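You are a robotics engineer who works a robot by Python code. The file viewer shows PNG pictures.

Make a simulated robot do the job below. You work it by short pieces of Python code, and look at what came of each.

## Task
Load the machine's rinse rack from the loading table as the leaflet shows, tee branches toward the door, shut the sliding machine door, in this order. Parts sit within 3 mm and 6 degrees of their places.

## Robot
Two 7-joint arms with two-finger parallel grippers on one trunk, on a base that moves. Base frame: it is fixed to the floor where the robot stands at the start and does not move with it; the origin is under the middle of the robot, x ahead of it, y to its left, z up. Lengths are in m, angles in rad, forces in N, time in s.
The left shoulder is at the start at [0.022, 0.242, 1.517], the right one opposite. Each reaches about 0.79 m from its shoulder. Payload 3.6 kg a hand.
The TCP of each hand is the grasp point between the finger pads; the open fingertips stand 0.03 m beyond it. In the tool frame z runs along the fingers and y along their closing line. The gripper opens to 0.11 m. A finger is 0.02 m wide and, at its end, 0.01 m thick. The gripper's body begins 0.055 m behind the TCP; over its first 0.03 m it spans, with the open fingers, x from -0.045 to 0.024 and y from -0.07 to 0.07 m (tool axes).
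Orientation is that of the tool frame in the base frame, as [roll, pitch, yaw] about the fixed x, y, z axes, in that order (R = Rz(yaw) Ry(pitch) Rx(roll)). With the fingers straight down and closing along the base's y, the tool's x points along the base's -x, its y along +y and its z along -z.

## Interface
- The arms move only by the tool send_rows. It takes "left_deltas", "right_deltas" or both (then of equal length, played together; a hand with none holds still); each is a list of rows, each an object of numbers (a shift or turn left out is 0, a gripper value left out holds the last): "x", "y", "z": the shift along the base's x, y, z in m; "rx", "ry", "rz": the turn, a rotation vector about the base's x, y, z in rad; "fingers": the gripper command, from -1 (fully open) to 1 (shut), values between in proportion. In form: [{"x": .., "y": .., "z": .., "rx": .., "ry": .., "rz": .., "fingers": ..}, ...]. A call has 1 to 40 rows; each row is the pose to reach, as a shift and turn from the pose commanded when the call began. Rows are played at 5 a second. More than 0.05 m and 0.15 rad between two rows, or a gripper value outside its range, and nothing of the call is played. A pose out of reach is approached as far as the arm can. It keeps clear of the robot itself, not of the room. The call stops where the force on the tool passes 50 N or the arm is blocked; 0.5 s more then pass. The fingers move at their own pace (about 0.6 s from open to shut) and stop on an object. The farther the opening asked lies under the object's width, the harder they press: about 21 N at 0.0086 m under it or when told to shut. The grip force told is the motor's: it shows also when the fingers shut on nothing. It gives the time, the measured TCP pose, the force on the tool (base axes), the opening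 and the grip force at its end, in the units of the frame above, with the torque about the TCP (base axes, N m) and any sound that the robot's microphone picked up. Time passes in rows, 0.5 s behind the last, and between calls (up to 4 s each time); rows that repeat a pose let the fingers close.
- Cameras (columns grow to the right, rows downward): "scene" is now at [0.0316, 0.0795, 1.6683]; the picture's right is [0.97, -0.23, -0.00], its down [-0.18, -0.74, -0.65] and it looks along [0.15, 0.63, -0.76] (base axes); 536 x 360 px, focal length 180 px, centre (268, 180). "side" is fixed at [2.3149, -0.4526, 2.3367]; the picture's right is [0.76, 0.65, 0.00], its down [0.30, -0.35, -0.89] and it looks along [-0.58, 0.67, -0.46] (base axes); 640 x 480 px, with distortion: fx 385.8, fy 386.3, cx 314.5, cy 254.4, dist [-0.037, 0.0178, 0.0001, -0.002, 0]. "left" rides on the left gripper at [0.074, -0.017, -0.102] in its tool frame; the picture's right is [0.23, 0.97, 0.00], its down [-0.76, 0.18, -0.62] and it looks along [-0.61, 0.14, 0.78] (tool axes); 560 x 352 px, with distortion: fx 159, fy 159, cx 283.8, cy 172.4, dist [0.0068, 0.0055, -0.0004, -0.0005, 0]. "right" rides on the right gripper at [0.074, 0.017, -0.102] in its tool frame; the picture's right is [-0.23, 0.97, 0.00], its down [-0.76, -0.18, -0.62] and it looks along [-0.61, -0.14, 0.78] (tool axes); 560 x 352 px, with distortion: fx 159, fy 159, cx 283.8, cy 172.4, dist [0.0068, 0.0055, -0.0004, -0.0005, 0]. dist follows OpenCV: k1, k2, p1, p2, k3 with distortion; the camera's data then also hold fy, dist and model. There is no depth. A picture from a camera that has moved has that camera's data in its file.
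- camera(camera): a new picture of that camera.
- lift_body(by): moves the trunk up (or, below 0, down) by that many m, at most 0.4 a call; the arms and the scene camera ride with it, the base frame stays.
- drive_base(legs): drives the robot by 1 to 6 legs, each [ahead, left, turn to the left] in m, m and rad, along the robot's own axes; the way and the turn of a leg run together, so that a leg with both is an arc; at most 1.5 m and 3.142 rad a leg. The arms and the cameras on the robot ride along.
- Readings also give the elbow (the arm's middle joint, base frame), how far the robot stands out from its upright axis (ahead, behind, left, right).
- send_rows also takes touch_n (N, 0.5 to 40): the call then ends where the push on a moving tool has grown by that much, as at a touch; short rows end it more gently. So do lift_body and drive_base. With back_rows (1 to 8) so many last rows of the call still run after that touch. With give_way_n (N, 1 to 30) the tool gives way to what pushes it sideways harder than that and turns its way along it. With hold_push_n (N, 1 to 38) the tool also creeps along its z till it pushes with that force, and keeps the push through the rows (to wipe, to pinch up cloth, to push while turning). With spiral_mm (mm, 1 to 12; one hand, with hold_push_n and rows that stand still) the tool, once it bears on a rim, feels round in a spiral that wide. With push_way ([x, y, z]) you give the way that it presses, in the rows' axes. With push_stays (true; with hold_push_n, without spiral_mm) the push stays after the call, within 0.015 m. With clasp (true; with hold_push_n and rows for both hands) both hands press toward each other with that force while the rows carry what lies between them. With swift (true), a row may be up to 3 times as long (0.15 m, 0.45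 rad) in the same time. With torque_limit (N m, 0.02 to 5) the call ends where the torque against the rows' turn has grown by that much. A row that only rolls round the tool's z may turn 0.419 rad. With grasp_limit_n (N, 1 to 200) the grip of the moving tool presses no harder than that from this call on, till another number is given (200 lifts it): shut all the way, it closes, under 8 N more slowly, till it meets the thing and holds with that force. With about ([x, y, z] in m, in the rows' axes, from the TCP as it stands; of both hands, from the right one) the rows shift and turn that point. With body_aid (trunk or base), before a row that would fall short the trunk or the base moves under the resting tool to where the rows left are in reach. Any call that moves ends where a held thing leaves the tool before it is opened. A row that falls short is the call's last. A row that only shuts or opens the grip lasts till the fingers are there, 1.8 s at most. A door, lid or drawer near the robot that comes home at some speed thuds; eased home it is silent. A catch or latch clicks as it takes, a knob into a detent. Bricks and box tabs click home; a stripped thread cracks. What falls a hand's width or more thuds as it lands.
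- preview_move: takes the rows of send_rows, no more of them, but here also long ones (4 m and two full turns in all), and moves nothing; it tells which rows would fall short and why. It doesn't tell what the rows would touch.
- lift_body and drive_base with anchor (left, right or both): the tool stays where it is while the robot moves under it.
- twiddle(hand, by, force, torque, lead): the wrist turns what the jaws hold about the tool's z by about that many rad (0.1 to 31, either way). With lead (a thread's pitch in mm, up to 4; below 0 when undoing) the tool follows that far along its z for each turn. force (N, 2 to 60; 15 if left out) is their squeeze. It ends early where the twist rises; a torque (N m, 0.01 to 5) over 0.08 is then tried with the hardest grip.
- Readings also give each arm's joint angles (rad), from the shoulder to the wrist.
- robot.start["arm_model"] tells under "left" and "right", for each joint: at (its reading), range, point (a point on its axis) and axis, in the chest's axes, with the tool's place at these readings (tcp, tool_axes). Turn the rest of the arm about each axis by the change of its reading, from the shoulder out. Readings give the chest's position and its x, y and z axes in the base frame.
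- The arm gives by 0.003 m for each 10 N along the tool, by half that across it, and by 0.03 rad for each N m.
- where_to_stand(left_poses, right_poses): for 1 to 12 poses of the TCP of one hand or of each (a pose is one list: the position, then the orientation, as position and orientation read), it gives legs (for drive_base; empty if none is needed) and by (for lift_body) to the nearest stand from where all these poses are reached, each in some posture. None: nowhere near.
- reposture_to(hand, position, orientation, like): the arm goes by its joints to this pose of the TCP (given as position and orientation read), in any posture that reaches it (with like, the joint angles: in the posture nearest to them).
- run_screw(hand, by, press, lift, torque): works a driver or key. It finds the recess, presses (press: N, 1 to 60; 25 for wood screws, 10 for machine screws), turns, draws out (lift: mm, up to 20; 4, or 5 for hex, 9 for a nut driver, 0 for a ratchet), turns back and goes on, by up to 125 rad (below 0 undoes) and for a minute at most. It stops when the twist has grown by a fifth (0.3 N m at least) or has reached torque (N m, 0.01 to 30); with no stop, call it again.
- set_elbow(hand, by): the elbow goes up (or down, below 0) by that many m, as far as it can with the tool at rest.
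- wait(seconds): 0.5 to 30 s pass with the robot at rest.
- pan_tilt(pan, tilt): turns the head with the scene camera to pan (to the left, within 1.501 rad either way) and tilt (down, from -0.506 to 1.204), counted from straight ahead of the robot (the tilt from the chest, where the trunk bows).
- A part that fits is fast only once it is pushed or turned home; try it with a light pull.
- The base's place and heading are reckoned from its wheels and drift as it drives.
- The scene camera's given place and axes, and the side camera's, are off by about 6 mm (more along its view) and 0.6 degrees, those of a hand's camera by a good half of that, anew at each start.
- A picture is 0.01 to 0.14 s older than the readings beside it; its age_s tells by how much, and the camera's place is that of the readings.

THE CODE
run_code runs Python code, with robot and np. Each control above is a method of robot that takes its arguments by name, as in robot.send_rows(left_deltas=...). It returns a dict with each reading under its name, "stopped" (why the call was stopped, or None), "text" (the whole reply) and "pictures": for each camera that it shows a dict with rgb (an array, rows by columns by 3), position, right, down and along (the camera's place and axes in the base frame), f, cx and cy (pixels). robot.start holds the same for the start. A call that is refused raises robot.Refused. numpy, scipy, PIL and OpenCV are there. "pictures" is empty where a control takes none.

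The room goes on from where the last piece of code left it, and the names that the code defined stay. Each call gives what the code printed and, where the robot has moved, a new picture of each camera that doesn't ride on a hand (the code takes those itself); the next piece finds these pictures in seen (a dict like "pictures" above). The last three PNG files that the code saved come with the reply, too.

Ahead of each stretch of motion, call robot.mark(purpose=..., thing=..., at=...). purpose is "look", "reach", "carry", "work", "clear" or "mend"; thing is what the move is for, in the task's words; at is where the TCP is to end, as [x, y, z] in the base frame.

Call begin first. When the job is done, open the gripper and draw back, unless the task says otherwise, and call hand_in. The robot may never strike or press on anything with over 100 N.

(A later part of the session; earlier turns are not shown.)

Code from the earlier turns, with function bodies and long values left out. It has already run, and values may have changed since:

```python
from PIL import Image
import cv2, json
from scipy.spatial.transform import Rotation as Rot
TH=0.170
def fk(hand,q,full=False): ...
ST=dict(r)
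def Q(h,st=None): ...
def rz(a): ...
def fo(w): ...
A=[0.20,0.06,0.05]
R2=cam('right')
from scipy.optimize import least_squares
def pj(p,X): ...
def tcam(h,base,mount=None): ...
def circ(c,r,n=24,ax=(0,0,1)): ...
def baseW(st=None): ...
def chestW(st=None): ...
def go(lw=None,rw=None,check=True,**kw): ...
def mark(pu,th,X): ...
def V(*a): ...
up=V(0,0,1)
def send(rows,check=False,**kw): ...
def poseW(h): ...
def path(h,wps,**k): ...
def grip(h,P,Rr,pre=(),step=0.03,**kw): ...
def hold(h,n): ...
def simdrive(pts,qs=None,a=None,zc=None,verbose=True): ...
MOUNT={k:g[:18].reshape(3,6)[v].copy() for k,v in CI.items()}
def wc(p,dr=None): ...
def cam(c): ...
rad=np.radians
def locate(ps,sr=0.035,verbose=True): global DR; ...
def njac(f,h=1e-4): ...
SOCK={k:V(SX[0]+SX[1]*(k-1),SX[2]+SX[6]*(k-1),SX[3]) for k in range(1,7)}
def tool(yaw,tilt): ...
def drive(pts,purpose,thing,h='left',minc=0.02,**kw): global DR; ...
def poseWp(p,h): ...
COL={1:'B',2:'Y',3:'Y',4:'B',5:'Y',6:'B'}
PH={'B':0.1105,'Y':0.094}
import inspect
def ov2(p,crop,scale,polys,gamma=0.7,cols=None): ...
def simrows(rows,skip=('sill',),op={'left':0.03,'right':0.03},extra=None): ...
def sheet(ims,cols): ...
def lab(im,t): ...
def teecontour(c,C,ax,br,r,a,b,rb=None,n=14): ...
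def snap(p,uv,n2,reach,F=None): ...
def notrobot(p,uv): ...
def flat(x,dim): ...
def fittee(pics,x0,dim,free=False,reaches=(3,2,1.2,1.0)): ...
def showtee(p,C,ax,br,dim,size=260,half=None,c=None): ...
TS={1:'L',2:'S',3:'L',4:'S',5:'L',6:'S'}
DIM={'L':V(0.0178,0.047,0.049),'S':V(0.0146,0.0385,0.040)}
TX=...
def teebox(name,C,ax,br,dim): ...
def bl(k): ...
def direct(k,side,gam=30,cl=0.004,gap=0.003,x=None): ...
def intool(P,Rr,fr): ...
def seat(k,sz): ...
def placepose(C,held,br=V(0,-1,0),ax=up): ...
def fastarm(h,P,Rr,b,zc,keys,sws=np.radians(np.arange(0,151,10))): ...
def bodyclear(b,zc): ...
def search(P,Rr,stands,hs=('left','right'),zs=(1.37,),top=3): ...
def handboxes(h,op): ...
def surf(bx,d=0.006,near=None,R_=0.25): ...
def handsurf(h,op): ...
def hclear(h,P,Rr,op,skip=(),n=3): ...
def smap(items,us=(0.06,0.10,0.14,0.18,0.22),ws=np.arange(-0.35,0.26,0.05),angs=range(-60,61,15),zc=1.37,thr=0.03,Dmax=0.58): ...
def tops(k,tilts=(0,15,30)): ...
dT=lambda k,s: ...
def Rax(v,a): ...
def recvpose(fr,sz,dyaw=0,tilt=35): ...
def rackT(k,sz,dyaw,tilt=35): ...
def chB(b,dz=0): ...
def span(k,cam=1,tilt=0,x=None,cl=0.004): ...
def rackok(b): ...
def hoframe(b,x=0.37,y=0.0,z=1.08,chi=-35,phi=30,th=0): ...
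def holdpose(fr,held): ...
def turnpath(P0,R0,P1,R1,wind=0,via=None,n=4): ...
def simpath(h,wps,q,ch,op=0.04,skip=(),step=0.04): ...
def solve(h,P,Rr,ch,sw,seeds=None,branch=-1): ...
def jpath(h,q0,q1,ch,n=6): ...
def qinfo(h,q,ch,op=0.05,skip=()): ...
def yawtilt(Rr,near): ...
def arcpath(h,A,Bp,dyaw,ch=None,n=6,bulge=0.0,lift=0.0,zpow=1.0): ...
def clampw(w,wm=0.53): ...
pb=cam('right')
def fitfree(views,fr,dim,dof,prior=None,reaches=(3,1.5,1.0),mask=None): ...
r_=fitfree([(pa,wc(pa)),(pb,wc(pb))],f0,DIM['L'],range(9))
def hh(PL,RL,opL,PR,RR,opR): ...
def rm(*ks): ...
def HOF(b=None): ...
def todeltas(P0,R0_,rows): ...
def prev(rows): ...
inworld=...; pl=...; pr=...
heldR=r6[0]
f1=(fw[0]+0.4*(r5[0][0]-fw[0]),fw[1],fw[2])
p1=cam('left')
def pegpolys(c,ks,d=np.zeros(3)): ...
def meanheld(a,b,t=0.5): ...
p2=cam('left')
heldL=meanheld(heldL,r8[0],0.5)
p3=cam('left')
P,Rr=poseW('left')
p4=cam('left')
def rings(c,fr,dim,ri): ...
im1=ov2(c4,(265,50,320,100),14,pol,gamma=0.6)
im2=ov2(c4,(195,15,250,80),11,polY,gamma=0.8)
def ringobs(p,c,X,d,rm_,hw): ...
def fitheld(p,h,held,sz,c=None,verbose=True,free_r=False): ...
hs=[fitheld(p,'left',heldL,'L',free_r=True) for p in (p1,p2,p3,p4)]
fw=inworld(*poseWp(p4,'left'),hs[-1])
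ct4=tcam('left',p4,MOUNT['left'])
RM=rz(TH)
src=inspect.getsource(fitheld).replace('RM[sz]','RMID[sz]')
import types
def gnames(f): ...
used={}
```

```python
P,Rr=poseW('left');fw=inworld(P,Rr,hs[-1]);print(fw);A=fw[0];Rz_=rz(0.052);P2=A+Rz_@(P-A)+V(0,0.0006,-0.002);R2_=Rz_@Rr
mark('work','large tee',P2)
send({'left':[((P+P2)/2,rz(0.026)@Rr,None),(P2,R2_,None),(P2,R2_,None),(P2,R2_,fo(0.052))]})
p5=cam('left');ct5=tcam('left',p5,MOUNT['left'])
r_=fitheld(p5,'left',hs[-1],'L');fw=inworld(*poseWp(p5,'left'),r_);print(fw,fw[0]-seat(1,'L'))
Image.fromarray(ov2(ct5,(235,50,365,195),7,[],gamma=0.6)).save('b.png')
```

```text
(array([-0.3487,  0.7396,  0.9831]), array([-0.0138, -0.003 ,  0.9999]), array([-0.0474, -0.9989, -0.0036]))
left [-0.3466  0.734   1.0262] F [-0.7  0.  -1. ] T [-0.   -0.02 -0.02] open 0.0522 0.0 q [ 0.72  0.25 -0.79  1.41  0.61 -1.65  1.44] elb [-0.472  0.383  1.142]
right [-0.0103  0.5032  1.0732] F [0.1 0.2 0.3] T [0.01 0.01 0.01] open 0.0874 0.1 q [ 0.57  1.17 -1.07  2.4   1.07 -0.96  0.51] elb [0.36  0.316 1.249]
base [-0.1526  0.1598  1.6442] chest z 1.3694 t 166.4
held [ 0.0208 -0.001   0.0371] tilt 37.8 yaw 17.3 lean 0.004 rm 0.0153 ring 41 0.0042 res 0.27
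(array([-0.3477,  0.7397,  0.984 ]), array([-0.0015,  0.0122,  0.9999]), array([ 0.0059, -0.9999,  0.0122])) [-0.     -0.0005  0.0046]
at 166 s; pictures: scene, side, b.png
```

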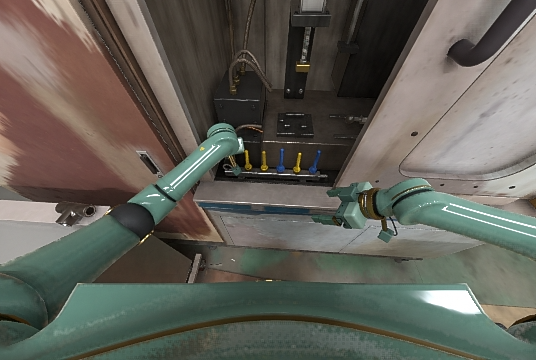

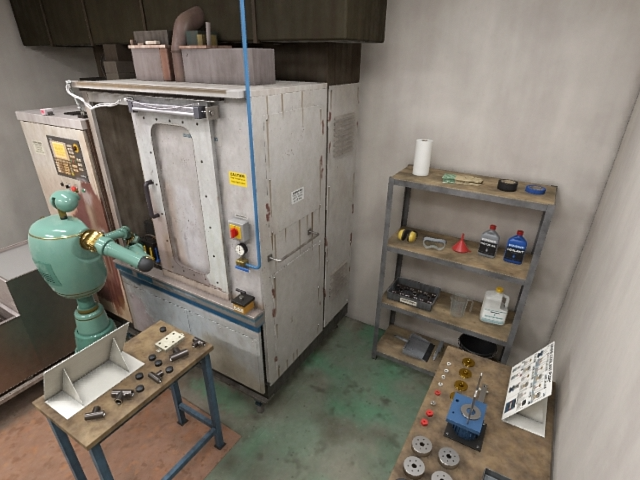

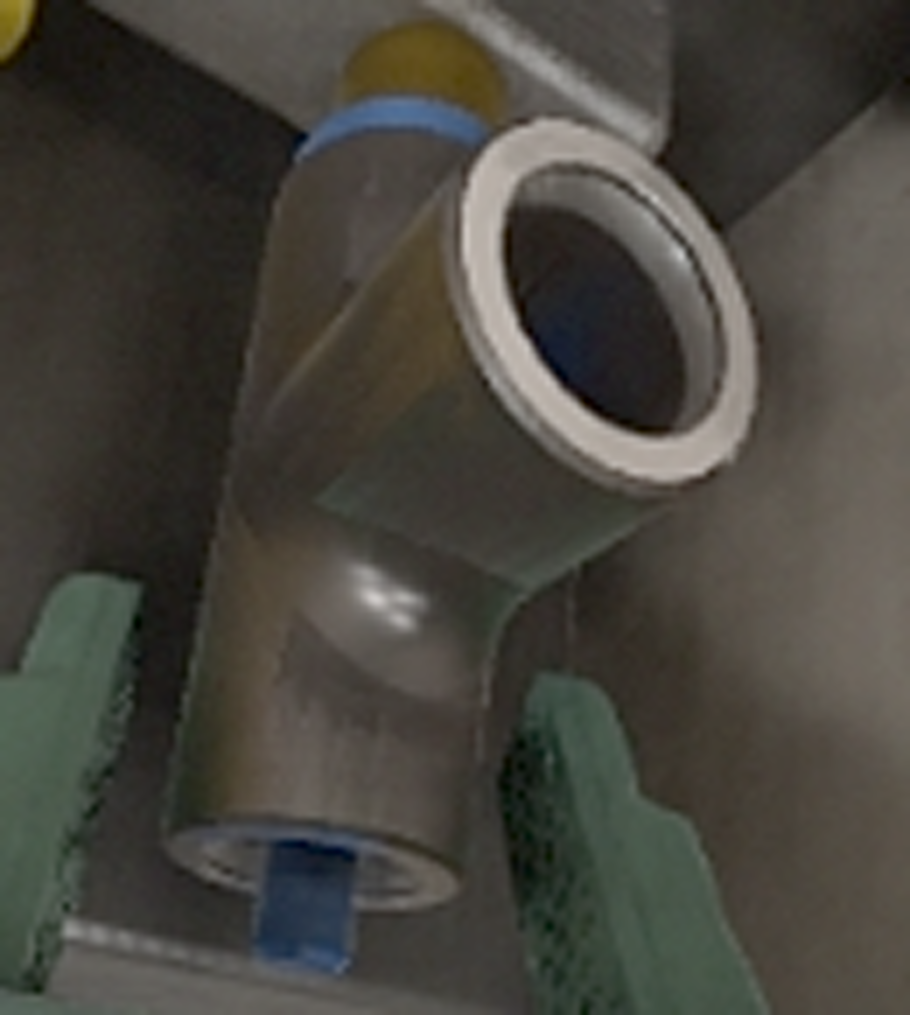

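```python
SEATZ={'L':0.0556,'S':0.0455}
def seat(k,sz): return SOCK[k]+V(0,0,SEATZ[sz])
def settee(k,sz): teebox('R%d'%k,seat(k,sz),up,V(0,-1,0),DIM[sz])
settee(1,'L')
def waitL(b,sz,dy):
    Pl,Rl=recvpose(HOF(b),sz,dy);return Pl-0.06*Rl[:,2],Rl
P,Rr=poseW('left');bk=rz(rad(107))@V(-1,0,0)
wl=[(P-0.045*Rr[:,2],Rr),(P+0.085*bk+V(0.02,0,0.075),Rr),waitL(baseW(),'S',0)+(fo(0.048),)]
qL,t=simpath('left',wl,Q('left'),chestW(),0.052,skip=('peg1',));print(t)
for b in [V(0.07,0.16,rad(88)),V(0.08,0.16,rad(80))]:
    w=simdrive([b],{'left':qL,'right':Q('right')},verbose=False);print(b,w[:3]);ch=chB(b);q0=Q('right');a=fk('right',q0);A=(ch[0]+ch[1]@a[0],ch[1]@a[1])
    for cm,dy in ((-1,30),(1,-150)):
        P2,R2_,f2=span(2,cm);pre=(P2+0.07*up,R2_);hd=intool(P2,R2_,f2)
        w=clampw(arcpath('right',A,pre,dy,ch,lift=0.01),0.51);q,t=simpath('right',w,q0,ch,0.075,skip=('T2','T2b'));print(' cam',cm,t)
        q,t=simpath('right',[(P2,R2_),(P2+0.05*up,R2_)],q,ch,0.075,skip=('T2','T2b'));print('     ',t)
        w=clampw(arcpath('right',(P2+0.05*up,R2_),holdpose(HOF(b),hd),-30 if cm<0 else -30,ch,bulge=-0.05,lift=0.02),0.52);q,t=simpath('right',w,q,ch,0.055,skip=('T2','T2b'));print('     ',t)
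```

```text
n 13 err 0.0000 mg 0.29 J4 |J6|min 1.65 dq 0.20 [(0.002, 'R1', 'hand')] [(0.06, 'cabinet', 'wrist')] q [ 0.39  0.39 -0.35  2.14  1.71 -1.95  0.93] sw 28
[0.07   0.16   1.5359] [(0.071, 'cabinet', 'left', 'wrist', (-0.15, 0.16, 1.64)), (0.073, 'door', 'left', 'hand', (0.07, 0.16, 1.54)), (0.08, 'leg0', 'body', 'base', (0.07, 0.16, 1.54))]
 cam -1 n 17 err 0.0001 mg 0.12 J4 |J6|min 0.65 dq 0.23 [(0.048, 'T3', 'hand')] [(0.096, 'fittings', 'wrist')] q [ 0.44  1.73 -1.53  1.39  2.36 -0.65 -2.03] sw 149
      n 5 err 0.0001 mg 0.40 J5 |J6|min 0.58 dq 0.10 [(0.024, 'T3', 'hand')] [(0.197, 'leaflet', 'fore')] q [ 0.46  1.68 -1.57  1.33  2.37 -0.63 -2.06] sw 149
      n 22 err 0.0001 mg 0.26 J4 |J6|min 0.63 dq 0.24 [(0.04, 'door', 'hand')] [(0.081, 'fittings', 'wrist')] q [ 0.49  0.49 -1.12  2.12  0.47 -1.01  0.78] sw 47
 cam 1 n 22 err 0.0001 mg 0.12 J4 |J6|min 0.63 dq 0.22 [(0.048, 'T3', 'hand')] [(0.145, 'fittings', 'wrist')] q [ 0.31  1.74 -1.43  1.39  2.4  -0.63  1.08] sw 150
      n 5 err 0.0001 mg 0.41 J5 |J6|min 0.58 dq 0.10 [(0.024, 'T3', 'hand')] [(0.196, 'leaflet', 'fore')] q [ 0.32  1.68 -1.45  1.33  2.4  -0.61  1.06] sw 151
      n 22 err 0.0277 mg 0.02 J7 |J6|min 0.61 dq 0.72 [(0.04, 'door', 'hand')] [(0.081, 'fittings', 'wrist')] q [-0.16 -0.29 -0.33  2.12  0.73 -1.41  2.81] sw -22
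[0.08   0.16   1.3963] [(0.039, 'door', 'left', 'hand', (0.08, 0.16, 1.4)), (0.056, 'leg0', 'body', 'base', (0.08, 0.16, 1.4)), (0.066, 'wallR', 'left', 'hand', (0.08, 0.16, 1.4))]
 cam -1 n 15 err 0.0001 mg 0.12 J4 |J6|min 0.88 dq 0.25 [(0.048, 'T3', 'hand')] [(0.119, 'fittings', 'wrist')] q [ 0.48  1.61 -1.29  1.4   2.04 -0.88 -1.73] sw 130
      n 5 err 0.0001 mg 0.81 J5 |J6|min 0.79 dq 0.10 [(0.024, 'T3', 'hand')] [(0.154, 'leaflet', 'fore')] q [ 0.47  1.56 -1.31  1.35  2.04 -0.85 -1.75] sw 130
      n 20 err 0.0001 mg 0.32 J4 |J6|min 0.77 dq 0.23 [(0.043, 'door', 'hand')] [(0.106, 'fittings', 'wrist')] q [ 0.46  0.48 -1.08  2.12  0.48 -1.02  0.73] sw 45
 cam 1 n 21 err 0.0001 mg 0.12 J4 |J6|min 0.87 dq 0.14 [(0.048, 'T3', 'hand')] [(0.153, 'leaflet', 'upper')] q [ 0.3   1.62 -1.12  1.4   2.05 -0.87  1.41] sw 131
      n 5 err 0.0001 mg 0.81 J5 |J6|min 0.82 dq 0.10 [(0.024, 'T3', 'hand')] [(0.149, 'leaflet', 'fore')] q [ 0.3   1.56 -1.13  1.35  2.03 -0.85  1.39] sw 130
      n 20 err 0.0231 mg 0.02 J7 |J6|min 0.85 dq 0.63 [(0.043, 'door', 'hand')] [(0.106, 'fittings', 'wrist')] q [-0.16 -0.28 -0.33  2.12  0.73 -1.41  2.82] sw -21
at 166 s; pictures: none, as the robot has not moved
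```

```python
mark('clear','large tee',wl[-1][0])
go(lw=wl,step=0.035)
pk=cam('left')
S1=V(0.075,0.16,rad(86))
drive([S1],'reach','small tee',h='right')
ps=[cam('left'),cam('right'),cam('scene')]
locate(ps)
c=wc(ps[0]);Image.fromarray(sheet([ov2(wc(pk),(0,0,560,352),2,pegpolys(wc(pk),range(1,7))),ov2(c,(0,0,560,352),2,pegpolys(c,range(1,7)))],1)).save('a.png')
Image.fromarray(ov2(wc(ps[2]),(60,90,300,240),5,pegpolys(wc(ps[2]),range(1,7)))).save('b.png')
```

```text
left [-0.2721  0.5459  1.1336] F [-0.3 -0.3 -0.7] T [-0.02 -0.06  0.01] open 0.0486 0.0 q [ 0.39  0.42 -0.36  2.13  1.7  -1.9   0.91] elb [-0.522  0.296  1.103]
right [-0.0103  0.5032  1.0733] F [ 0.5 -0.3  0.8] T [ 0.01 -0.01 -0.01] open 0.0874 0.1 q [ 0.57  1.17 -1.07  2.4   1.07 -0.97  0.51] elb [0.36  0.316 1.249]
base [-0.1526  0.1598  1.6442] chest z 1.369 t 169.5
   (0.058, 'door', 'left', 'hand', (0.08, 0.16, 1.5)) (0.07, 'cabinet', 'left', 'wrist', (-0.15, 0.16, 1.64))
left [0.008  0.5567 1.1334] F [-0.   0.6  0.4] T [-0.01 -0.03 -0.02] open 0.0486 0.1 q [ 0.39  0.42 -0.37  2.14  1.7  -1.91  0.92] elb [-0.273  0.345  1.105]
right [0.2624 0.4769 1.0734] F [-0.1 -0.1  0.1] T [ 0.01 -0.    0.  ] open 0.0874 0.0 q [ 0.57  1.17 -1.07  2.4   1.07 -0.97  0.51] elb [0.598 0.243 1.25 ]
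base [0.0724 0.1616 1.5007] chest z 1.3691 t 171.6
fix: base [0.0695 0.1644 1.4931] shift [-0.003   0.0028 -0.0076] inl 11 / 13 med 0.42 {'ldoor': 2, 'rdoor': 1, 'sdoor': 6, 'sfloor': 2}
at 172 s; pictures: scene, side, a.png, b.png
```

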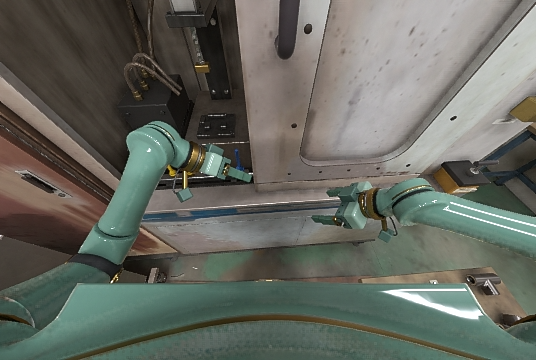

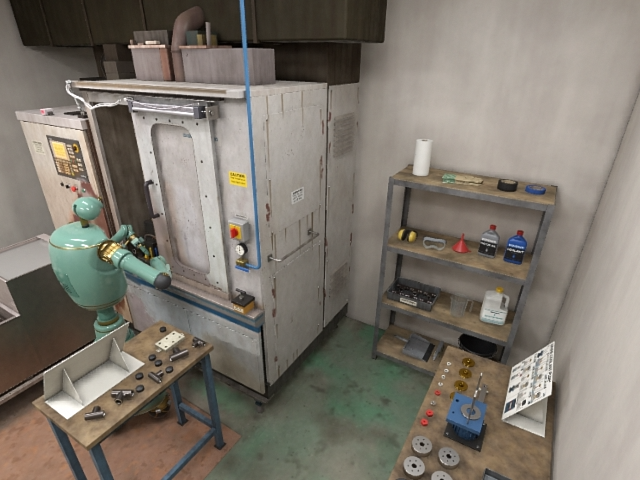

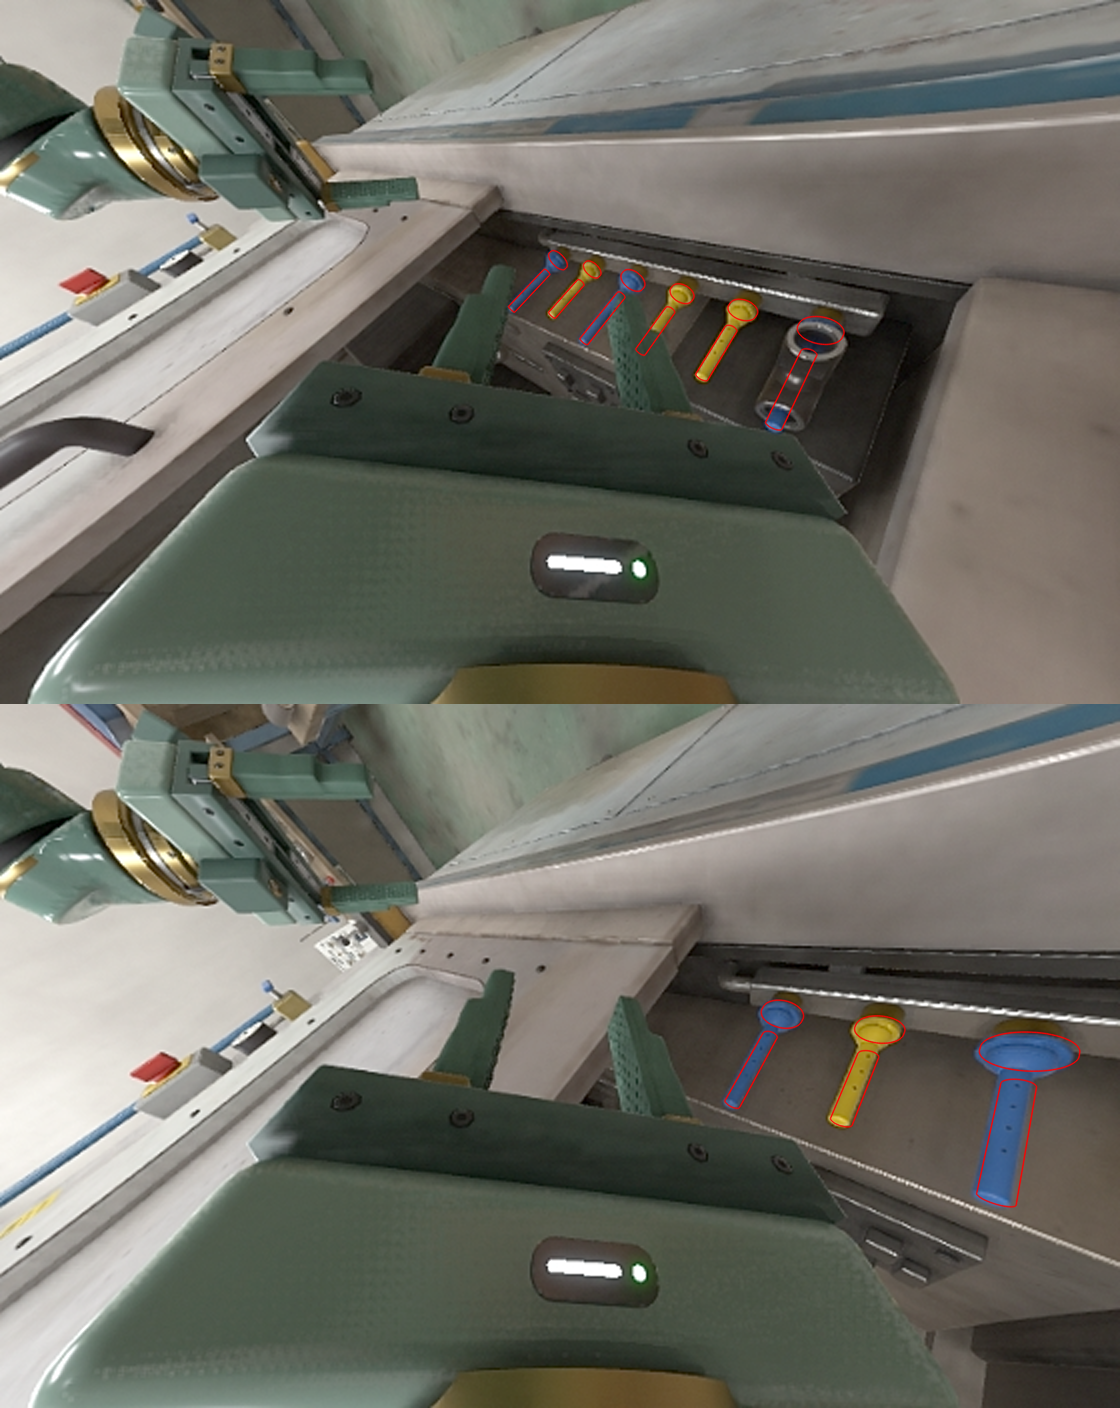

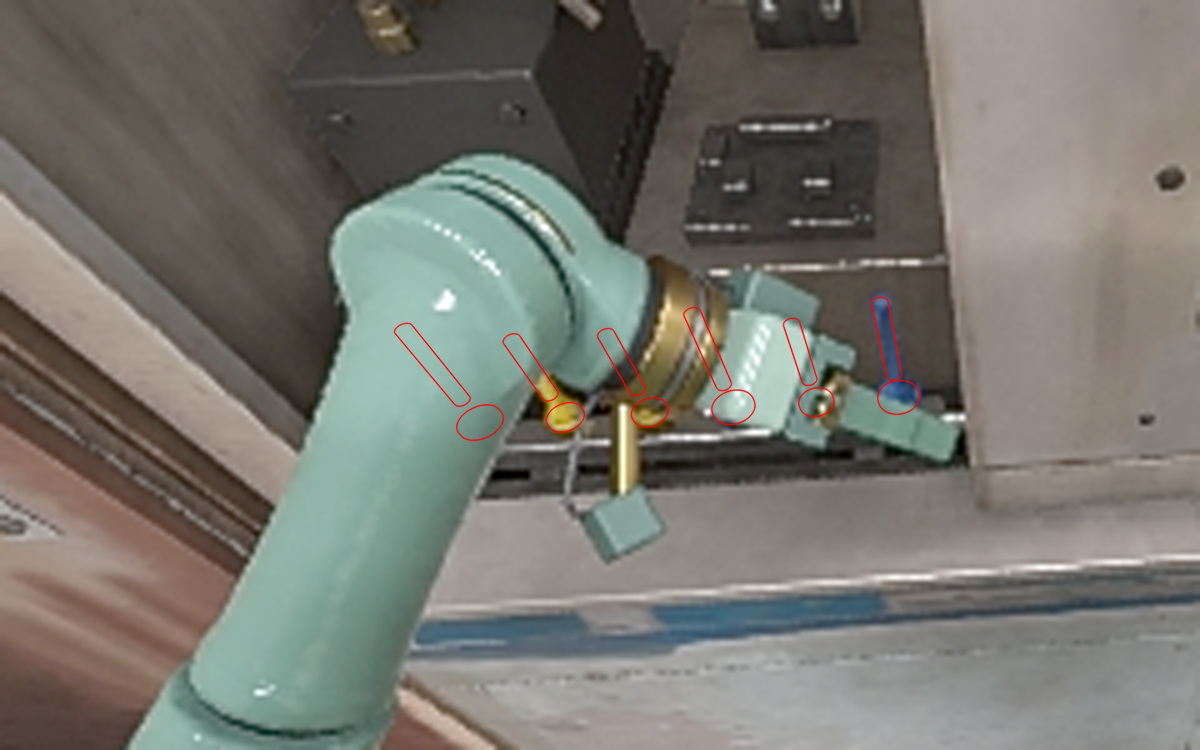

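```python
DIM['S']=V(0.015,0.0385,0.0405)
def recvpose(fr,sz,dyaw=0,tilt=35):
    C,ax,br=fr;r,a,b=DIM[sz];F=np.array([np.cross(-br,ax),-br,ax]).T
    Rr=F@tool(rad(90+dyaw),rad(tilt));A=C+(a-(0.015 if sz=='L' else 0.012))*ax
    return A-0.017*Rr[:,2],Rr
P2,R2_,f2=span(2,-1);hd=intool(P2,R2_,f2);fr=HOF()
for dy in (-8,0,8): print(dy,hh(*recvpose(fr,'S',dy),0.046,*holdpose(fr,hd),0.057))
pre=(P2+0.065*up,R2_)
w=clampw(arcpath('right',poseW('right'),pre,30,lift=0.01),0.50);w=[x+(fo(0.076),) for x in w]
q,t=simpath('right',w,Q('right'),chestW(),0.076,skip=('T2','T2b'));print(t,hclear('right',P2,R2_,0.076,skip=('table',)))
mark('reach','small tee',P2)
go(rw=w,astep=0.14)
pa=cam('right');ca=cam('scene')
r_=fittee([pa],TX[2],DIM['S'],reaches=(5,3,1.5,1));print(r_,TX[2]);xa=r_[0][:3]
r3=fitfree([(pa,wc(pa))],flat(xa,DIM['S']),DIM['S'],[0,1,5,6,7,8]);print(r3)
Image.fromarray(showtee(pa,*flat(xa,DIM['S']),DIM['S'],size=700,half=70)).save('a.png')
```

```text
-8 [(0.011, 'f2', 'g2'), (0.013, 'f2', 'f2'), (0.03, 'f2', 'g1')]
0 [(0.01, 'f2', 'f2'), (0.01, 'f2', 'g2'), (0.031, 'body', 'motor')]
8 [(0.007, 'f2', 'g2'), (0.008, 'f2', 'f2'), (0.027, 'body', 'motor')]
n 16 err 0.0001 mg 0.12 J4 |J6|min 0.70 dq 0.25 [(0.044, 'T3', 'hand')] [(0.101, 'fittings', 'wrist')] q [ 0.42  1.7  -1.45  1.37  2.27 -0.7  -1.96] sw 144 [(0.011, 'T2', 'f2'), (0.011, 'T2b', 'f1'), (0.023, 'T3', 'g1')]
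left [0.0086 0.5601 1.1349] F [ 0.2 -0.5 -0.4] T [ 0.02  0.02 -0.01] open 0.0486 0.1 q [ 0.4   0.42 -0.37  2.14  1.7  -1.91  0.92] elb [-0.273  0.35   1.109]
right [0.7546 0.2775 0.9603] F [ 0.6  0.3 -0.3] T [ 0.02  0.02 -0.01] open 0.0757 0.0 q [ 0.35  1.7  -1.39  1.37  2.29 -0.68 -1.97] elb [0.629 0.157 1.376]
base [0.0691 0.1645 1.4931] chest z 1.3699 t 175.2
(array([ 0.7538,  0.2891, -1.5837,  0.015 ,  0.0385,  0.0405]), 0.23, 98) [ 0.7551  0.2884 -1.6695]
((array([0.7538, 0.2893, 0.874 ]), array([ 0.9999, -0.0168,  0.    ]), array([-0.0168, -0.9999,  0.    ])), array([0.0154, 0.038 , 0.0416]), array([ 0.0001, -0.0002,  0.    ,  0.    ,  0.    ,  0.0039,  0.0004, -0.0005,  0.0011]), 0.19, 168)
at 175 s; pictures: scene, side, a.png
```

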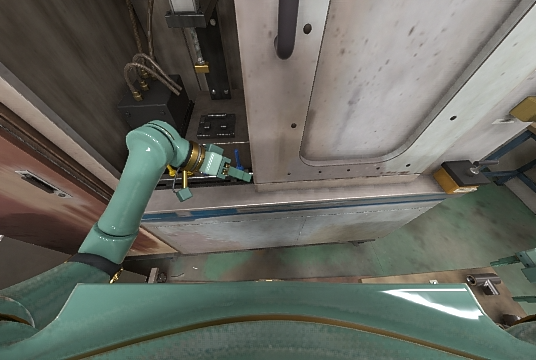

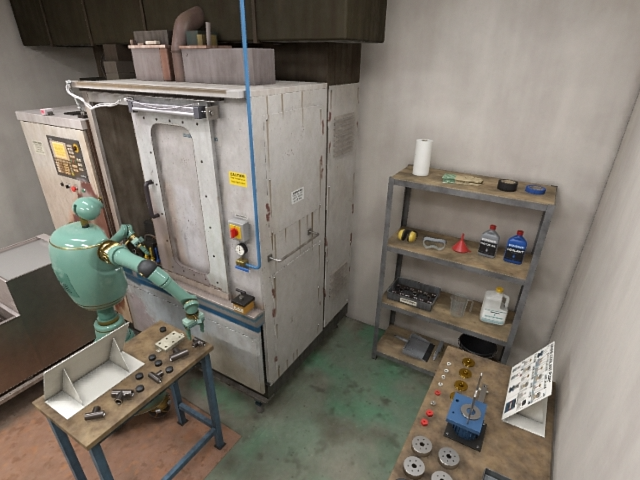

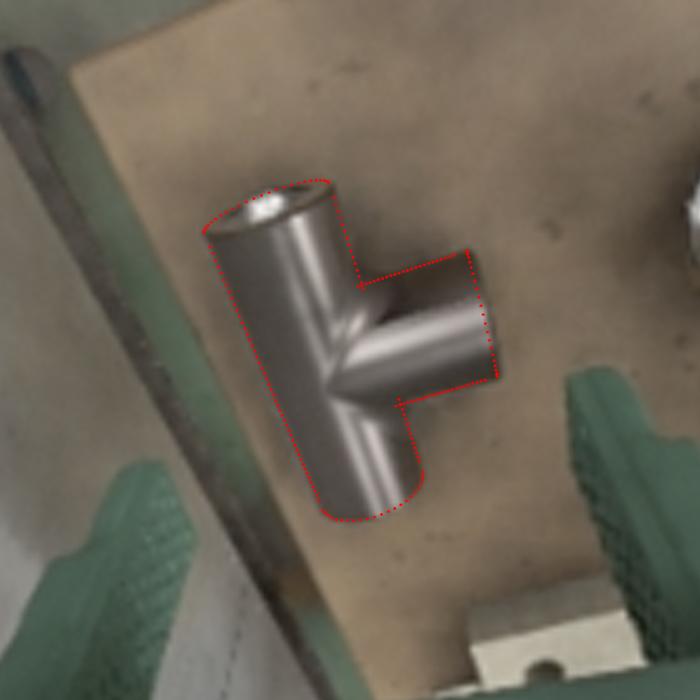

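```python
DIM['S']=V(0.0153,0.038,0.0413)
xa=V(r3[0][0][0],r3[0][0][1],np.arctan2(r3[0][2][1],r3[0][2][0]))
def pickT(k,xa,cm=-1,tilt=0):
    global pb,heldR
    P,Rr,f0=span(k,cm,tilt=tilt,x=xa,cl=0.004)
    grip('right',P,Rr,pre=[(P-0.035*Rr[:,2],Rr)],step=0.025)
    pb=cam('right');h0=intool(*poseWp(pb,'right'),f0);ct=tcam('right',pb,MOUNT['right'])
    r_=fitfree([(pb,ct)],h0,DIM[TS[k]],[0,1,5]);heldR=r_[0];print(h0,r_[2:]);rm('T%d'%k,'T%db'%k)
    Image.fromarray(showtee(pb,*heldR,DIM[TS[k]],size=500,half=90,c=ct)).save('a.png')
pickT(2,xa)
P,Rr=poseW('right');fr=HOF();Ph,Rh=holdpose(fr,heldR)
wR=[(P+0.05*up,Rr)]+clampw(arcpath('right',(P+0.05*up,Rr),(Ph,Rh),-30,bulge=-0.05,lift=0.02),0.515)
print(simpath('right',wR,Q('right'),chestW(),0.058)[1]);rr=path('right',wR,astep=0.14)
simrows({'right':rr},op={'left':0.048,'right':0.058},skip=('table',));print(prev({'right':rr}))
```

```text
left [0.0089 0.5602 1.1349] F [ 0.5 -0.9  0.1] T [-0.03 -0.03 -0.01] open 0.0486 0.0 q [ 0.4   0.42 -0.37  2.14  1.7  -1.91  0.92] elb [-0.273  0.35   1.109]
right [0.7542 0.2762 0.8917] F [ 0.7 -0.4  0.3] T [-0.03  0.01  0.  ] open 0.0579 21.3 q [ 0.32  1.49 -1.41  1.16  2.33 -0.65 -2.14] elb [0.623 0.176 1.318]
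base [0.0691 0.1645 1.4931] chest z 1.3699 t 177.9
(array([-0.0004, -0.0132,  0.0173]), array([-1.    , -0.0009,  0.004 ]), array([-0.0009,  1.    ,  0.0046])) (array([-0.0005, -0.0003,  0.    ,  0.    ,  0.    ,  0.0154,  0.    ,  0.    ,  0.    ]), 0.22, 137)
n 24 err 0.0001 mg 0.26 J4 |J6|min 0.65 dq 0.23 [(0.034, 'door', 'hand')] [(0.08, 'fittings', 'wrist')] q [ 0.43  0.46 -1.04  2.11  0.5  -1.02  0.7 ] sw 42
pair 0.038 [(0.034, 'door', 'right', 'hand', 23), (0.037, 'T3', 'right', 'hand', 0), (0.05, 'sill', 'right', 'hand', 10), (0.056, 'wallR', 'right', 'hand', 23), (0.065, 'T3b', 'right', 'hand', 0)]
every row is in reach
at 178 s; pictures: scene, side, a.png
```

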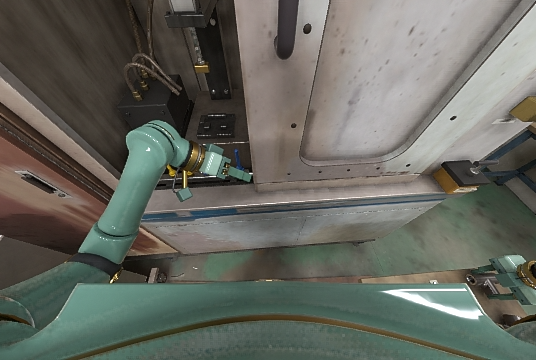

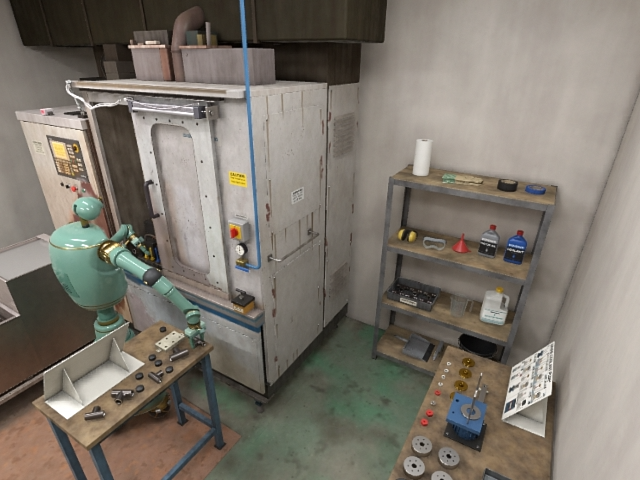

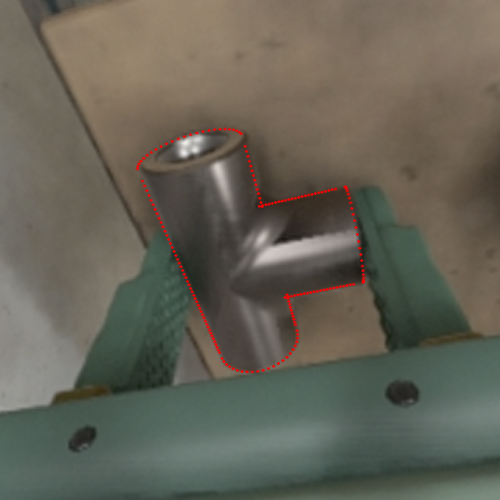

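```python
mark('carry','small tee',Ph)
send({'right':rr})
def lookHO(sz,dy):
    global heldR,pl,pr,f1
    pl=cam('left');pr=cam('right');ctr=tcam('right',pr,MOUNT['right'])
    r6=fitfree([(pr,ctr)],heldR,DIM[sz],range(6),prior=[.003]*3+[.03]*3+[.005]*3);print('in right',r6[2:]);heldR=meanheld(heldR,r6[0],0.7)
    fw=inworld(*poseWp(pl,'right'),heldR)
    r5=fitfree([(pl,wc(pl))],fw,DIM[sz],[0,1,2],prior=[.003]*3+[.2]*3+[.005]*3);print('left sees',r5[2:])
    f1=(fw[0]+0.6*(r5[0][0]-fw[0]),fw[1],fw[2]);Pl,Rl=recvpose(f1,sz,dy)
    Image.fromarray(sheet([showtee(pl,*f1,DIM[sz],size=500,half=70),showtee(pr,*heldR,DIM[sz],size=500,half=90,c=ctr)],2)).save('a.png')
    print(Pl,hh(Pl,Rl,ST['left_opening'],*poseW('right'),ST['right_opening'])[:1],hclear('left',Pl,Rl,ST['left_opening']))
    return Pl,Rl
Pl,Rl=lookHO('S',0)
```

```text
left [0.0087 0.5606 1.1348] F [0.7 0.1 0.3] T [-0.02  0.01  0.02] open 0.0486 0.2 q [ 0.4   0.42 -0.37  2.14  1.7  -1.91  0.92] elb [-0.276  0.352  1.105]
right [0.07   0.5446 1.0682] F [-0.3 -0.9 -2.6] T [-0.03  0.02  0.01] open 0.0577 21.1 q [ 0.44  0.46 -1.06  2.1   0.49 -1.01  0.72] elb [0.437 0.296 1.106]
base [0.0691 0.1645 1.4931] chest z 1.3693 t 183.2
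in right (array([ 0.0002,  0.001 , -0.0003, -0.12  , -0.0037, -0.0003,  0.    ,  0.    ,  0.    ]), 0.17, 129)
left sees (array([-0.0003,  0.0011, -0.    ,  0.    ,  0.    ,  0.    ,  0.    ,  0.    ,  0.    ]), 0.24, 76)
[0.0462 0.5715 1.0932] [(0.011, 'f2', 'g2')] [(0.025, 'door', 'f1'), (0.056, 'wallR', 'f1'), (0.11, 'sill', 'f1')]
at 183 s; pictures: scene, side, a.png
```

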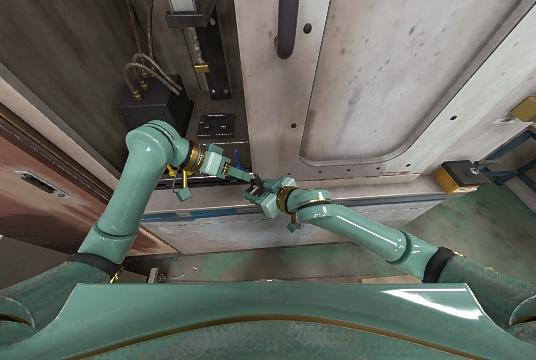

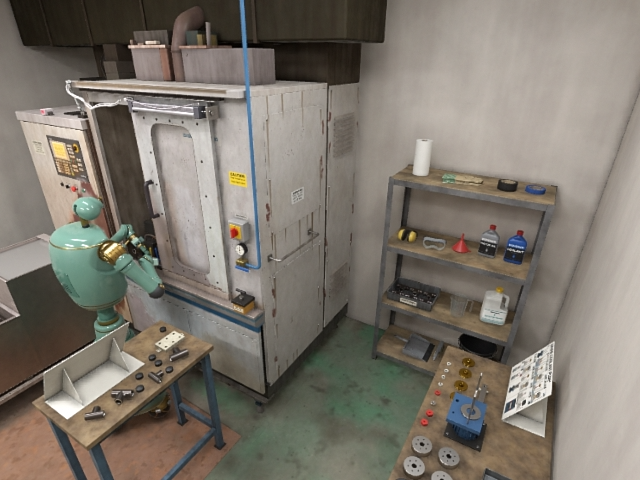

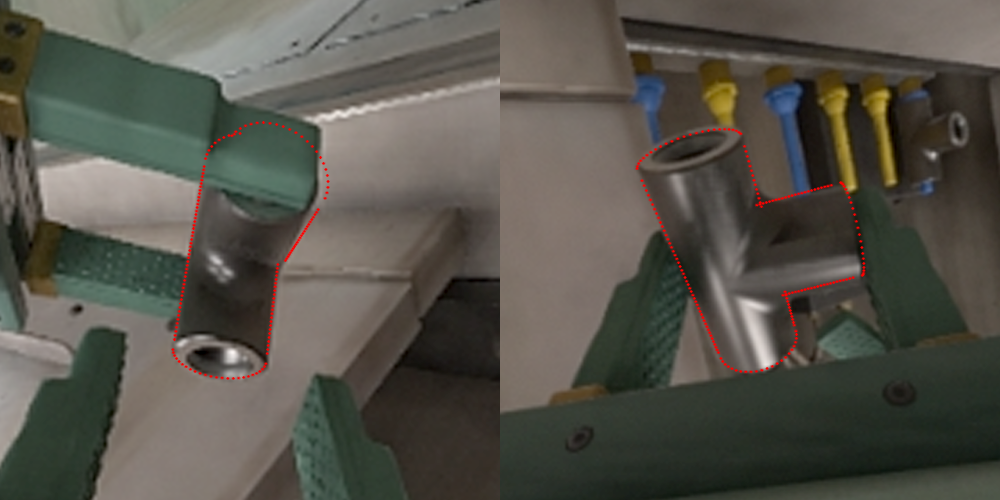

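```python
def squareR(held,sz,tilt=None):
    r,a,b=DIM[sz];ax=V(held[1][0],0,held[1][2]);sg=np.sign(held[2][1]);return V(held[0][0],-sg*(b-r)/2,held[0][2]),ax/np.linalg.norm(ax),V(0,sg,0)
def lookHO(sz,dy):
    global heldR,pl,pr,f1
    pl=cam('left');pr=cam('right');ctr=tcam('right',pr,MOUNT['right']);heldR=squareR(heldR,sz)
    r6=fitfree([(pr,ctr)],heldR,DIM[sz],[0,2,4],prior=[.002]*3+[.02]*3+[.005]*3);print('in right',r6[2:]);heldR=meanheld(heldR,r6[0],0.7)
    fw=inworld(*poseWp(pl,'right'),heldR)
    r5=fitfree([(pl,wc(pl))],fw,DIM[sz],[0,1,2],prior=[.003]*3+[.2]*3+[.005]*3);print('left sees',r5[2:])
    f1=(fw[0]+0.6*(r5[0][0]-fw[0]),fw[1],fw[2]);Pl,Rl=recvpose(f1,sz,dy)
    Image.fromarray(sheet([showtee(pl,*f1,DIM[sz],size=500,half=70),showtee(pr,*heldR,DIM[sz],size=500,half=90,c=ctr)],2)).save('a.png')
    print(Pl,hh(Pl,Rl,ST['left_opening'],*poseW('right'),ST['right_opening'])[:1],hclear('left',Pl,Rl,ST['left_opening']))
    return Pl,Rl
Pl,Rl=lookHO('S',0)
```

```text
in right (array([-0.0008,  0.    ,  0.0012,  0.    , -0.0208,  0.    ,  0.    ,  0.    ,  0.    ]), 0.31, 121)
left sees (array([ 0.0019,  0.0039, -0.001 ,  0.    ,  0.    ,  0.    ,  0.    ,  0.    ,  0.    ]), 0.23, 80)
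[0.0462 0.5701 1.0949] [(0.011, 'f2', 'g2')] [(0.027, 'door', 'f1'), (0.06, 'wallR', 'f1'), (0.112, 'sill', 'f1')]
at 183 s; pictures: a.png
```

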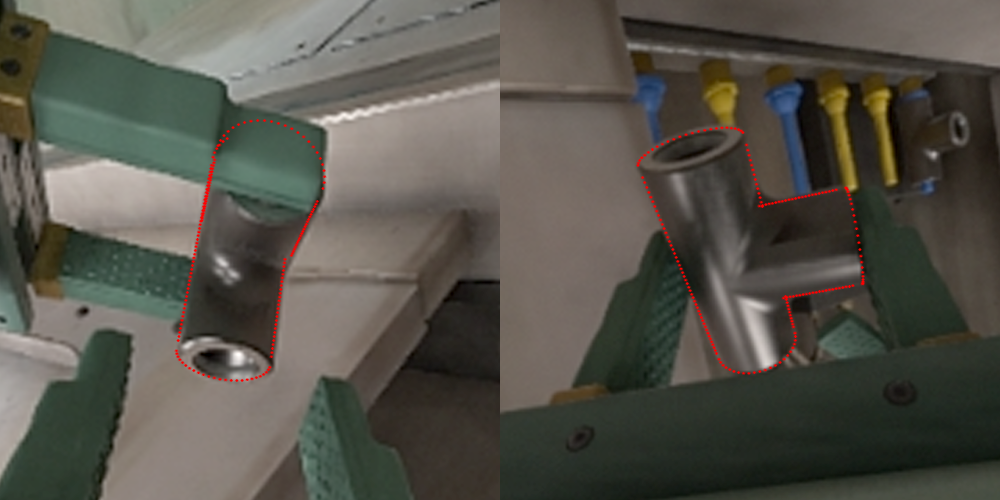

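```python
def takeHO(Pl,Rl,sz,name):
    global heldL
    mark('reach',name,Pl);grip('left',Pl,Rl,step=0.025)
    p_=cam('left');fw=inworld(*poseWp(p_,'right'),heldR);heldL=meanheld(intool(*poseWp(p_,'left'),fw),intool(Pl,Rl,f1));print(heldL)
takeHO(Pl,Rl,'S','small tee')
def toPeg(k,sz,side=0.0):
    Pt,Rt=placepose(seat(k,sz)+V(-0.0005,0.001,0),heldL);Hh=PH[COL[k]]-(SEATZ[sz]-DIM[sz][1])+0.014;ya=yawtilt(Rt,1.5)[0];bk=rz(ya)@V(-1,0,0)
    return Pt,Rt,[(Pt+Hh*up+0.09*bk+V(side,0,0.012),Rt),(Pt+Hh*up,Rt)]
Pt,Rt,wl=toPeg(2,'S');rl=hold('left',3)+path('left',wl,step=0.035)
P,Rr=poseW('right');A=(P-0.055*Rr[:,2],Rr);P3,R3_,f3=span(3,-1)
w=[A]+clampw(arcpath('right',A,(P3+0.065*up,R3_),-70,bulge=-0.0,lift=0.02),0.50)
print(simpath('right',w,Q('right'),chestW(),0.088,skip=('T3','T3b'))[1],hclear('right',P3,R3_,0.088,skip=('table',)))
rr=[(P,Rr,fo(0.076))]+path('right',[x+((fo(0.088),) if i>1 else ()) for i,x in enumerate(w)],astep=0.14,step=0.04)
print(len(rl),len(rr));qq=simrows({'left':rl,'right':rr},op={'left':0.032,'right':0.088},skip=('table',))
print(simpath('right',[(P3,R3_)],qq['right'],chestW(),0.088,skip=('T3','T3b'))[1]);print(simpath('left',[(Pt,Rt)],qq['left'],chestW(),0.032,skip=('peg2',))[1])
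print(prev({'left':rl,'right':rr}))
```

```text
left [0.0467 0.5696 1.0948] F [-1.8  2.7  0.1] T [0.   0.03 0.07] open 0.0312 21.0 q [ 0.38  0.29 -0.44  2.02  1.53 -1.86  0.82] elb [-0.236  0.343  1.091]
right [0.0701 0.5448 1.0693] F [ 1.6 -2.1 -2.2] T [ 0.04  0.01 -0.06] open 0.0577 21.0 q [ 0.44  0.46 -1.06  2.1   0.48 -1.01  0.72] elb [0.441 0.301 1.106]
base [0.0691 0.1645 1.4931] chest z 1.3694 t 185.3
(array([ 0.0138, -0.0003,  0.0388]), array([-0.573 , -0.0004, -0.8196]), array([ 0.8196,  0.0014, -0.573 ]))
n 24 err 0.0001 mg 0.06 J4 |J6|min 0.35 dq 0.16 [(0.042, 'door', 'hand')] [(0.162, 'leaflet', 'upper')] q [ 0.48  1.85 -1.84  1.56  2.63 -0.36 -0.71] sw 166 [(0.01, 'T3', 'f2'), (0.011, 'T3b', 'f1'), (0.019, 'plate', 'f1')]
21 25
pair 0.016 [(0.019, 'hose', 'left', 'hand', 20), (0.024, 'door', 'right', 'hand', 0), (0.033, 'door', 'left', 'hand', 0), (0.035, 'T3', 'right', 'hand', 24), (0.035, 'T3b', 'right', 'hand', 24)]
n 3 err 0.0002 mg 0.02 J5 |J6|min 0.31 dq 0.23 [(0.019, 'plate', 'hand')] [(0.34, 'fittings', 'wrist')] q [ 0.82  1.65 -2.26  1.37  2.84 -0.31 -0.91] sw 170
n 4 err 0.0000 mg 0.79 J4 |J6|min 1.44 dq 0.12 [(0.018, 'R1', 'hand')] [(0.182, 'latch', 'fore')] q [ 0.37  0.56 -0.15  1.56  0.89 -1.44  0.63] sw 36
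every row is in reach
at 185 s; pictures: scene, side
```

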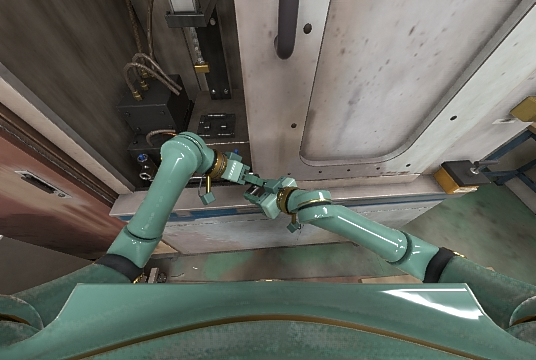

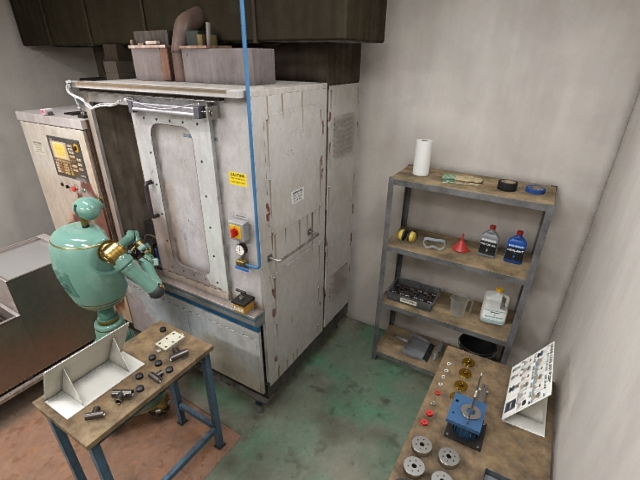

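```python
def arcpath(h,A,Bp,dyaw,ch=None,n=7,bulge=0.0,lift=0.0,zpow=1.0,ypow=1.0,tpow=1.0,yb=0.0,tb=0.0):
    cP,cR=ch or chestW();sh=cP+cR@V(0.02,0.242 if h=='left' else -0.242,0)
    pol=lambda P:(np.hypot(*(P-sh)[:2]),np.arctan2(*(P-sh)[1::-1]));(r0,a0),(r1,a1)=pol(A[0]),pol(Bp[0]);a1=a0+(a1-a0+np.pi)%(2*np.pi)-np.pi
    y0,t0=yawtilt(A[1],0);y1,t1=yawtilt(Bp[1],y0+rad(dyaw));e0=Rot.from_matrix(tool(y0,t0).T@A[1]).as_rotvec();e1=Rot.from_matrix(tool(y1,t1).T@Bp[1]).as_rotvec();out=[]
    tm=lambda t,p:t**p if p>=1 else 1-(1-t)**(1/p)
    for t in np.linspace(0,1,n+1)[1:]:
        s=np.sin(np.pi*t);r=r0+(r1-r0)*t+bulge*s;a=a0+(a1-a0)*t
        out.append((V(sh[0]+r*np.cos(a),sh[1]+r*np.sin(a),A[0][2]+(Bp[0][2]-A[0][2])*tm(t,zpow)+lift*s),tool(y0+(y1-y0)*tm(t,ypow)+rad(yb)*s,t0+(t1-t0)*tm(t,tpow)+rad(tb)*s)@Rot.from_rotvec(e0+(e1-e0)*t).as_matrix()))
    return out
for bulge in (0,-0.07):
  for zpow in (1,0.35):
    for ypow,tpow in ((1,1),(0.4,0.4),(1,0.3),(0.3,1)):
        w=[A]+clampw(arcpath('right',A,(P3+0.065*up,R3_),-70,bulge=bulge,zpow=zpow,ypow=ypow,tpow=tpow),0.50)
        print(bulge,zpow,ypow,tpow,simpath('right',w+[(P3,R3_)],Q('right'),chestW(),0.088,skip=('T3','T3b'))[1])
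```

```text
0 1 1 1 n 28 err 0.0002 mg 0.02 J5 |J6|min 0.31 dq 0.27 [(0.019, 'plate', 'hand')] [(0.158, 'leaflet', 'upper')] q [ 0.82  1.65 -2.26  1.37  2.84 -0.31 -0.91] sw 170
0 1 0.4 0.4 n 29 err 0.0002 mg 0.02 J5 |J6|min 0.31 dq 0.34 [(0.019, 'plate', 'hand')] [(0.129, 'fittings', 'wrist')] q [ 0.82  1.65 -2.26  1.37  2.84 -0.31 -0.91] sw 170
0 1 1 0.3 n 28 err 0.0002 mg 0.02 J5 |J6|min 0.31 dq 0.28 [(0.019, 'plate', 'hand')] [(0.12, 'fittings', 'wrist')] q [ 0.82  1.65 -2.26  1.37  2.84 -0.31 -0.91] sw 170
0 1 0.3 1 n 28 err 0.0002 mg 0.02 J1 |J6|min 0.10 dq 0.41 [(0.019, 'plate', 'hand')] [(0.117, 'leaflet', 'upper')] q [-1.13  1.7  -0.53  1.37  0.41  0.32  1.38] sw -173
0 0.35 1 1 n 28 err 0.0002 mg 0.02 J5 |J6|min 0.31 dq 0.32 [(0.019, 'plate', 'hand')] [(0.147, 'leaflet', 'upper')] q [ 0.82  1.65 -2.26  1.37  2.84 -0.31 -0.91] sw 170
0 0.35 0.4 0.4 n 29 err 0.0003 mg 0.02 J5 |J6|min 0.31 dq 0.39 [(0.019, 'plate', 'hand')] [(0.125, 'fittings', 'wrist')] q [ 0.82  1.65 -2.26  1.37  2.84 -0.31 -0.91] sw 170
0 0.35 1 0.3 n 28 err 0.0002 mg 0.02 J5 |J6|min 0.31 dq 0.36 [(0.019, 'plate', 'hand')] [(0.117, 'fittings', 'wrist')] q [ 0.82  1.65 -2.26  1.37  2.84 -0.31 -0.91] sw 170
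0 0.35 0.3 1 n 29 err 0.0002 mg 0.02 J5 |J6|min 0.18 dq 0.42 [(0.019, 'plate', 'hand')] [(0.105, 'leaflet', 'upper')] q [ 0.82  1.65 -2.26  1.37  2.84 -0.31 -0.91] sw 170
-0.07 1 1 1 n 26 err 0.0002 mg 0.02 J1 |J6|min 0.08 dq 0.40 [(0.019, 'plate', 'hand')] [(0.159, 'leaflet', 'upper')] q [-1.13  1.7  -0.53  1.37  0.41  0.32  1.38] sw -173
-0.07 1 0.4 0.4 n 27 err 0.0002 mg 0.02 J5 |J6|min 0.31 dq 0.32 [(0.019, 'plate', 'hand')] [(0.169, 'leaflet', 'upper')] q [ 0.82  1.65 -2.26  1.37  2.84 -0.31 -0.91] sw 170
-0.07 1 1 0.3 n 27 err 0.0002 mg 0.02 J5 |J6|min 0.31 dq 0.28 [(0.019, 'plate', 'hand')] [(0.168, 'door', 'wrist')] q [ 0.82  1.65 -2.26  1.37  2.84 -0.31 -0.91] sw 170
-0.07 1 0.3 1 n 27 err 0.0001 mg 0.03 J4 |J6|min 0.05 dq 0.23 [(0.019, 'plate', 'hand')] [(0.117, 'leaflet', 'upper')] q [-0.45  1.63 -1.1   1.37 -0.02  0.29  1.73] sw 178
-0.07 0.35 1 1 n 27 err 0.0002 mg 0.02 J1 |J6|min 0.05 dq 0.41 [(0.019, 'plate', 'hand')] [(0.147, 'leaflet', 'upper')] q [-1.13  1.7  -0.53  1.37  0.41  0.32  1.38] sw -173
-0.07 0.35 0.4 0.4 n 27 err 0.0002 mg 0.02 J5 |J6|min 0.31 dq 0.35 [(0.019, 'plate', 'hand')] [(0.157, 'leaflet', 'upper')] q [ 0.82  1.65 -2.26  1.37  2.84 -0.31 -0.91] sw 170
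-0.07 0.35 1 0.3 n 27 err 0.0002 mg 0.02 J5 |J6|min 0.31 dq 0.31 [(0.019, 'plate', 'hand')] [(0.166, 'door', 'wrist')] q [ 0.82  1.65 -2.26  1.37  2.84 -0.31 -0.91] sw 170
-0.07 0.35 0.3 1 n 27 err 0.0002 mg 0.11 J4 |J6|min 0.02 dq 0.19 [(0.019, 'plate', 'hand')] [(0.104, 'leaflet', 'upper')] q [-0.52  1.64 -1.04  1.37  0.01  0.29  1.71] sw 178
at 185 s; pictures: none, as the robot has not moved
```

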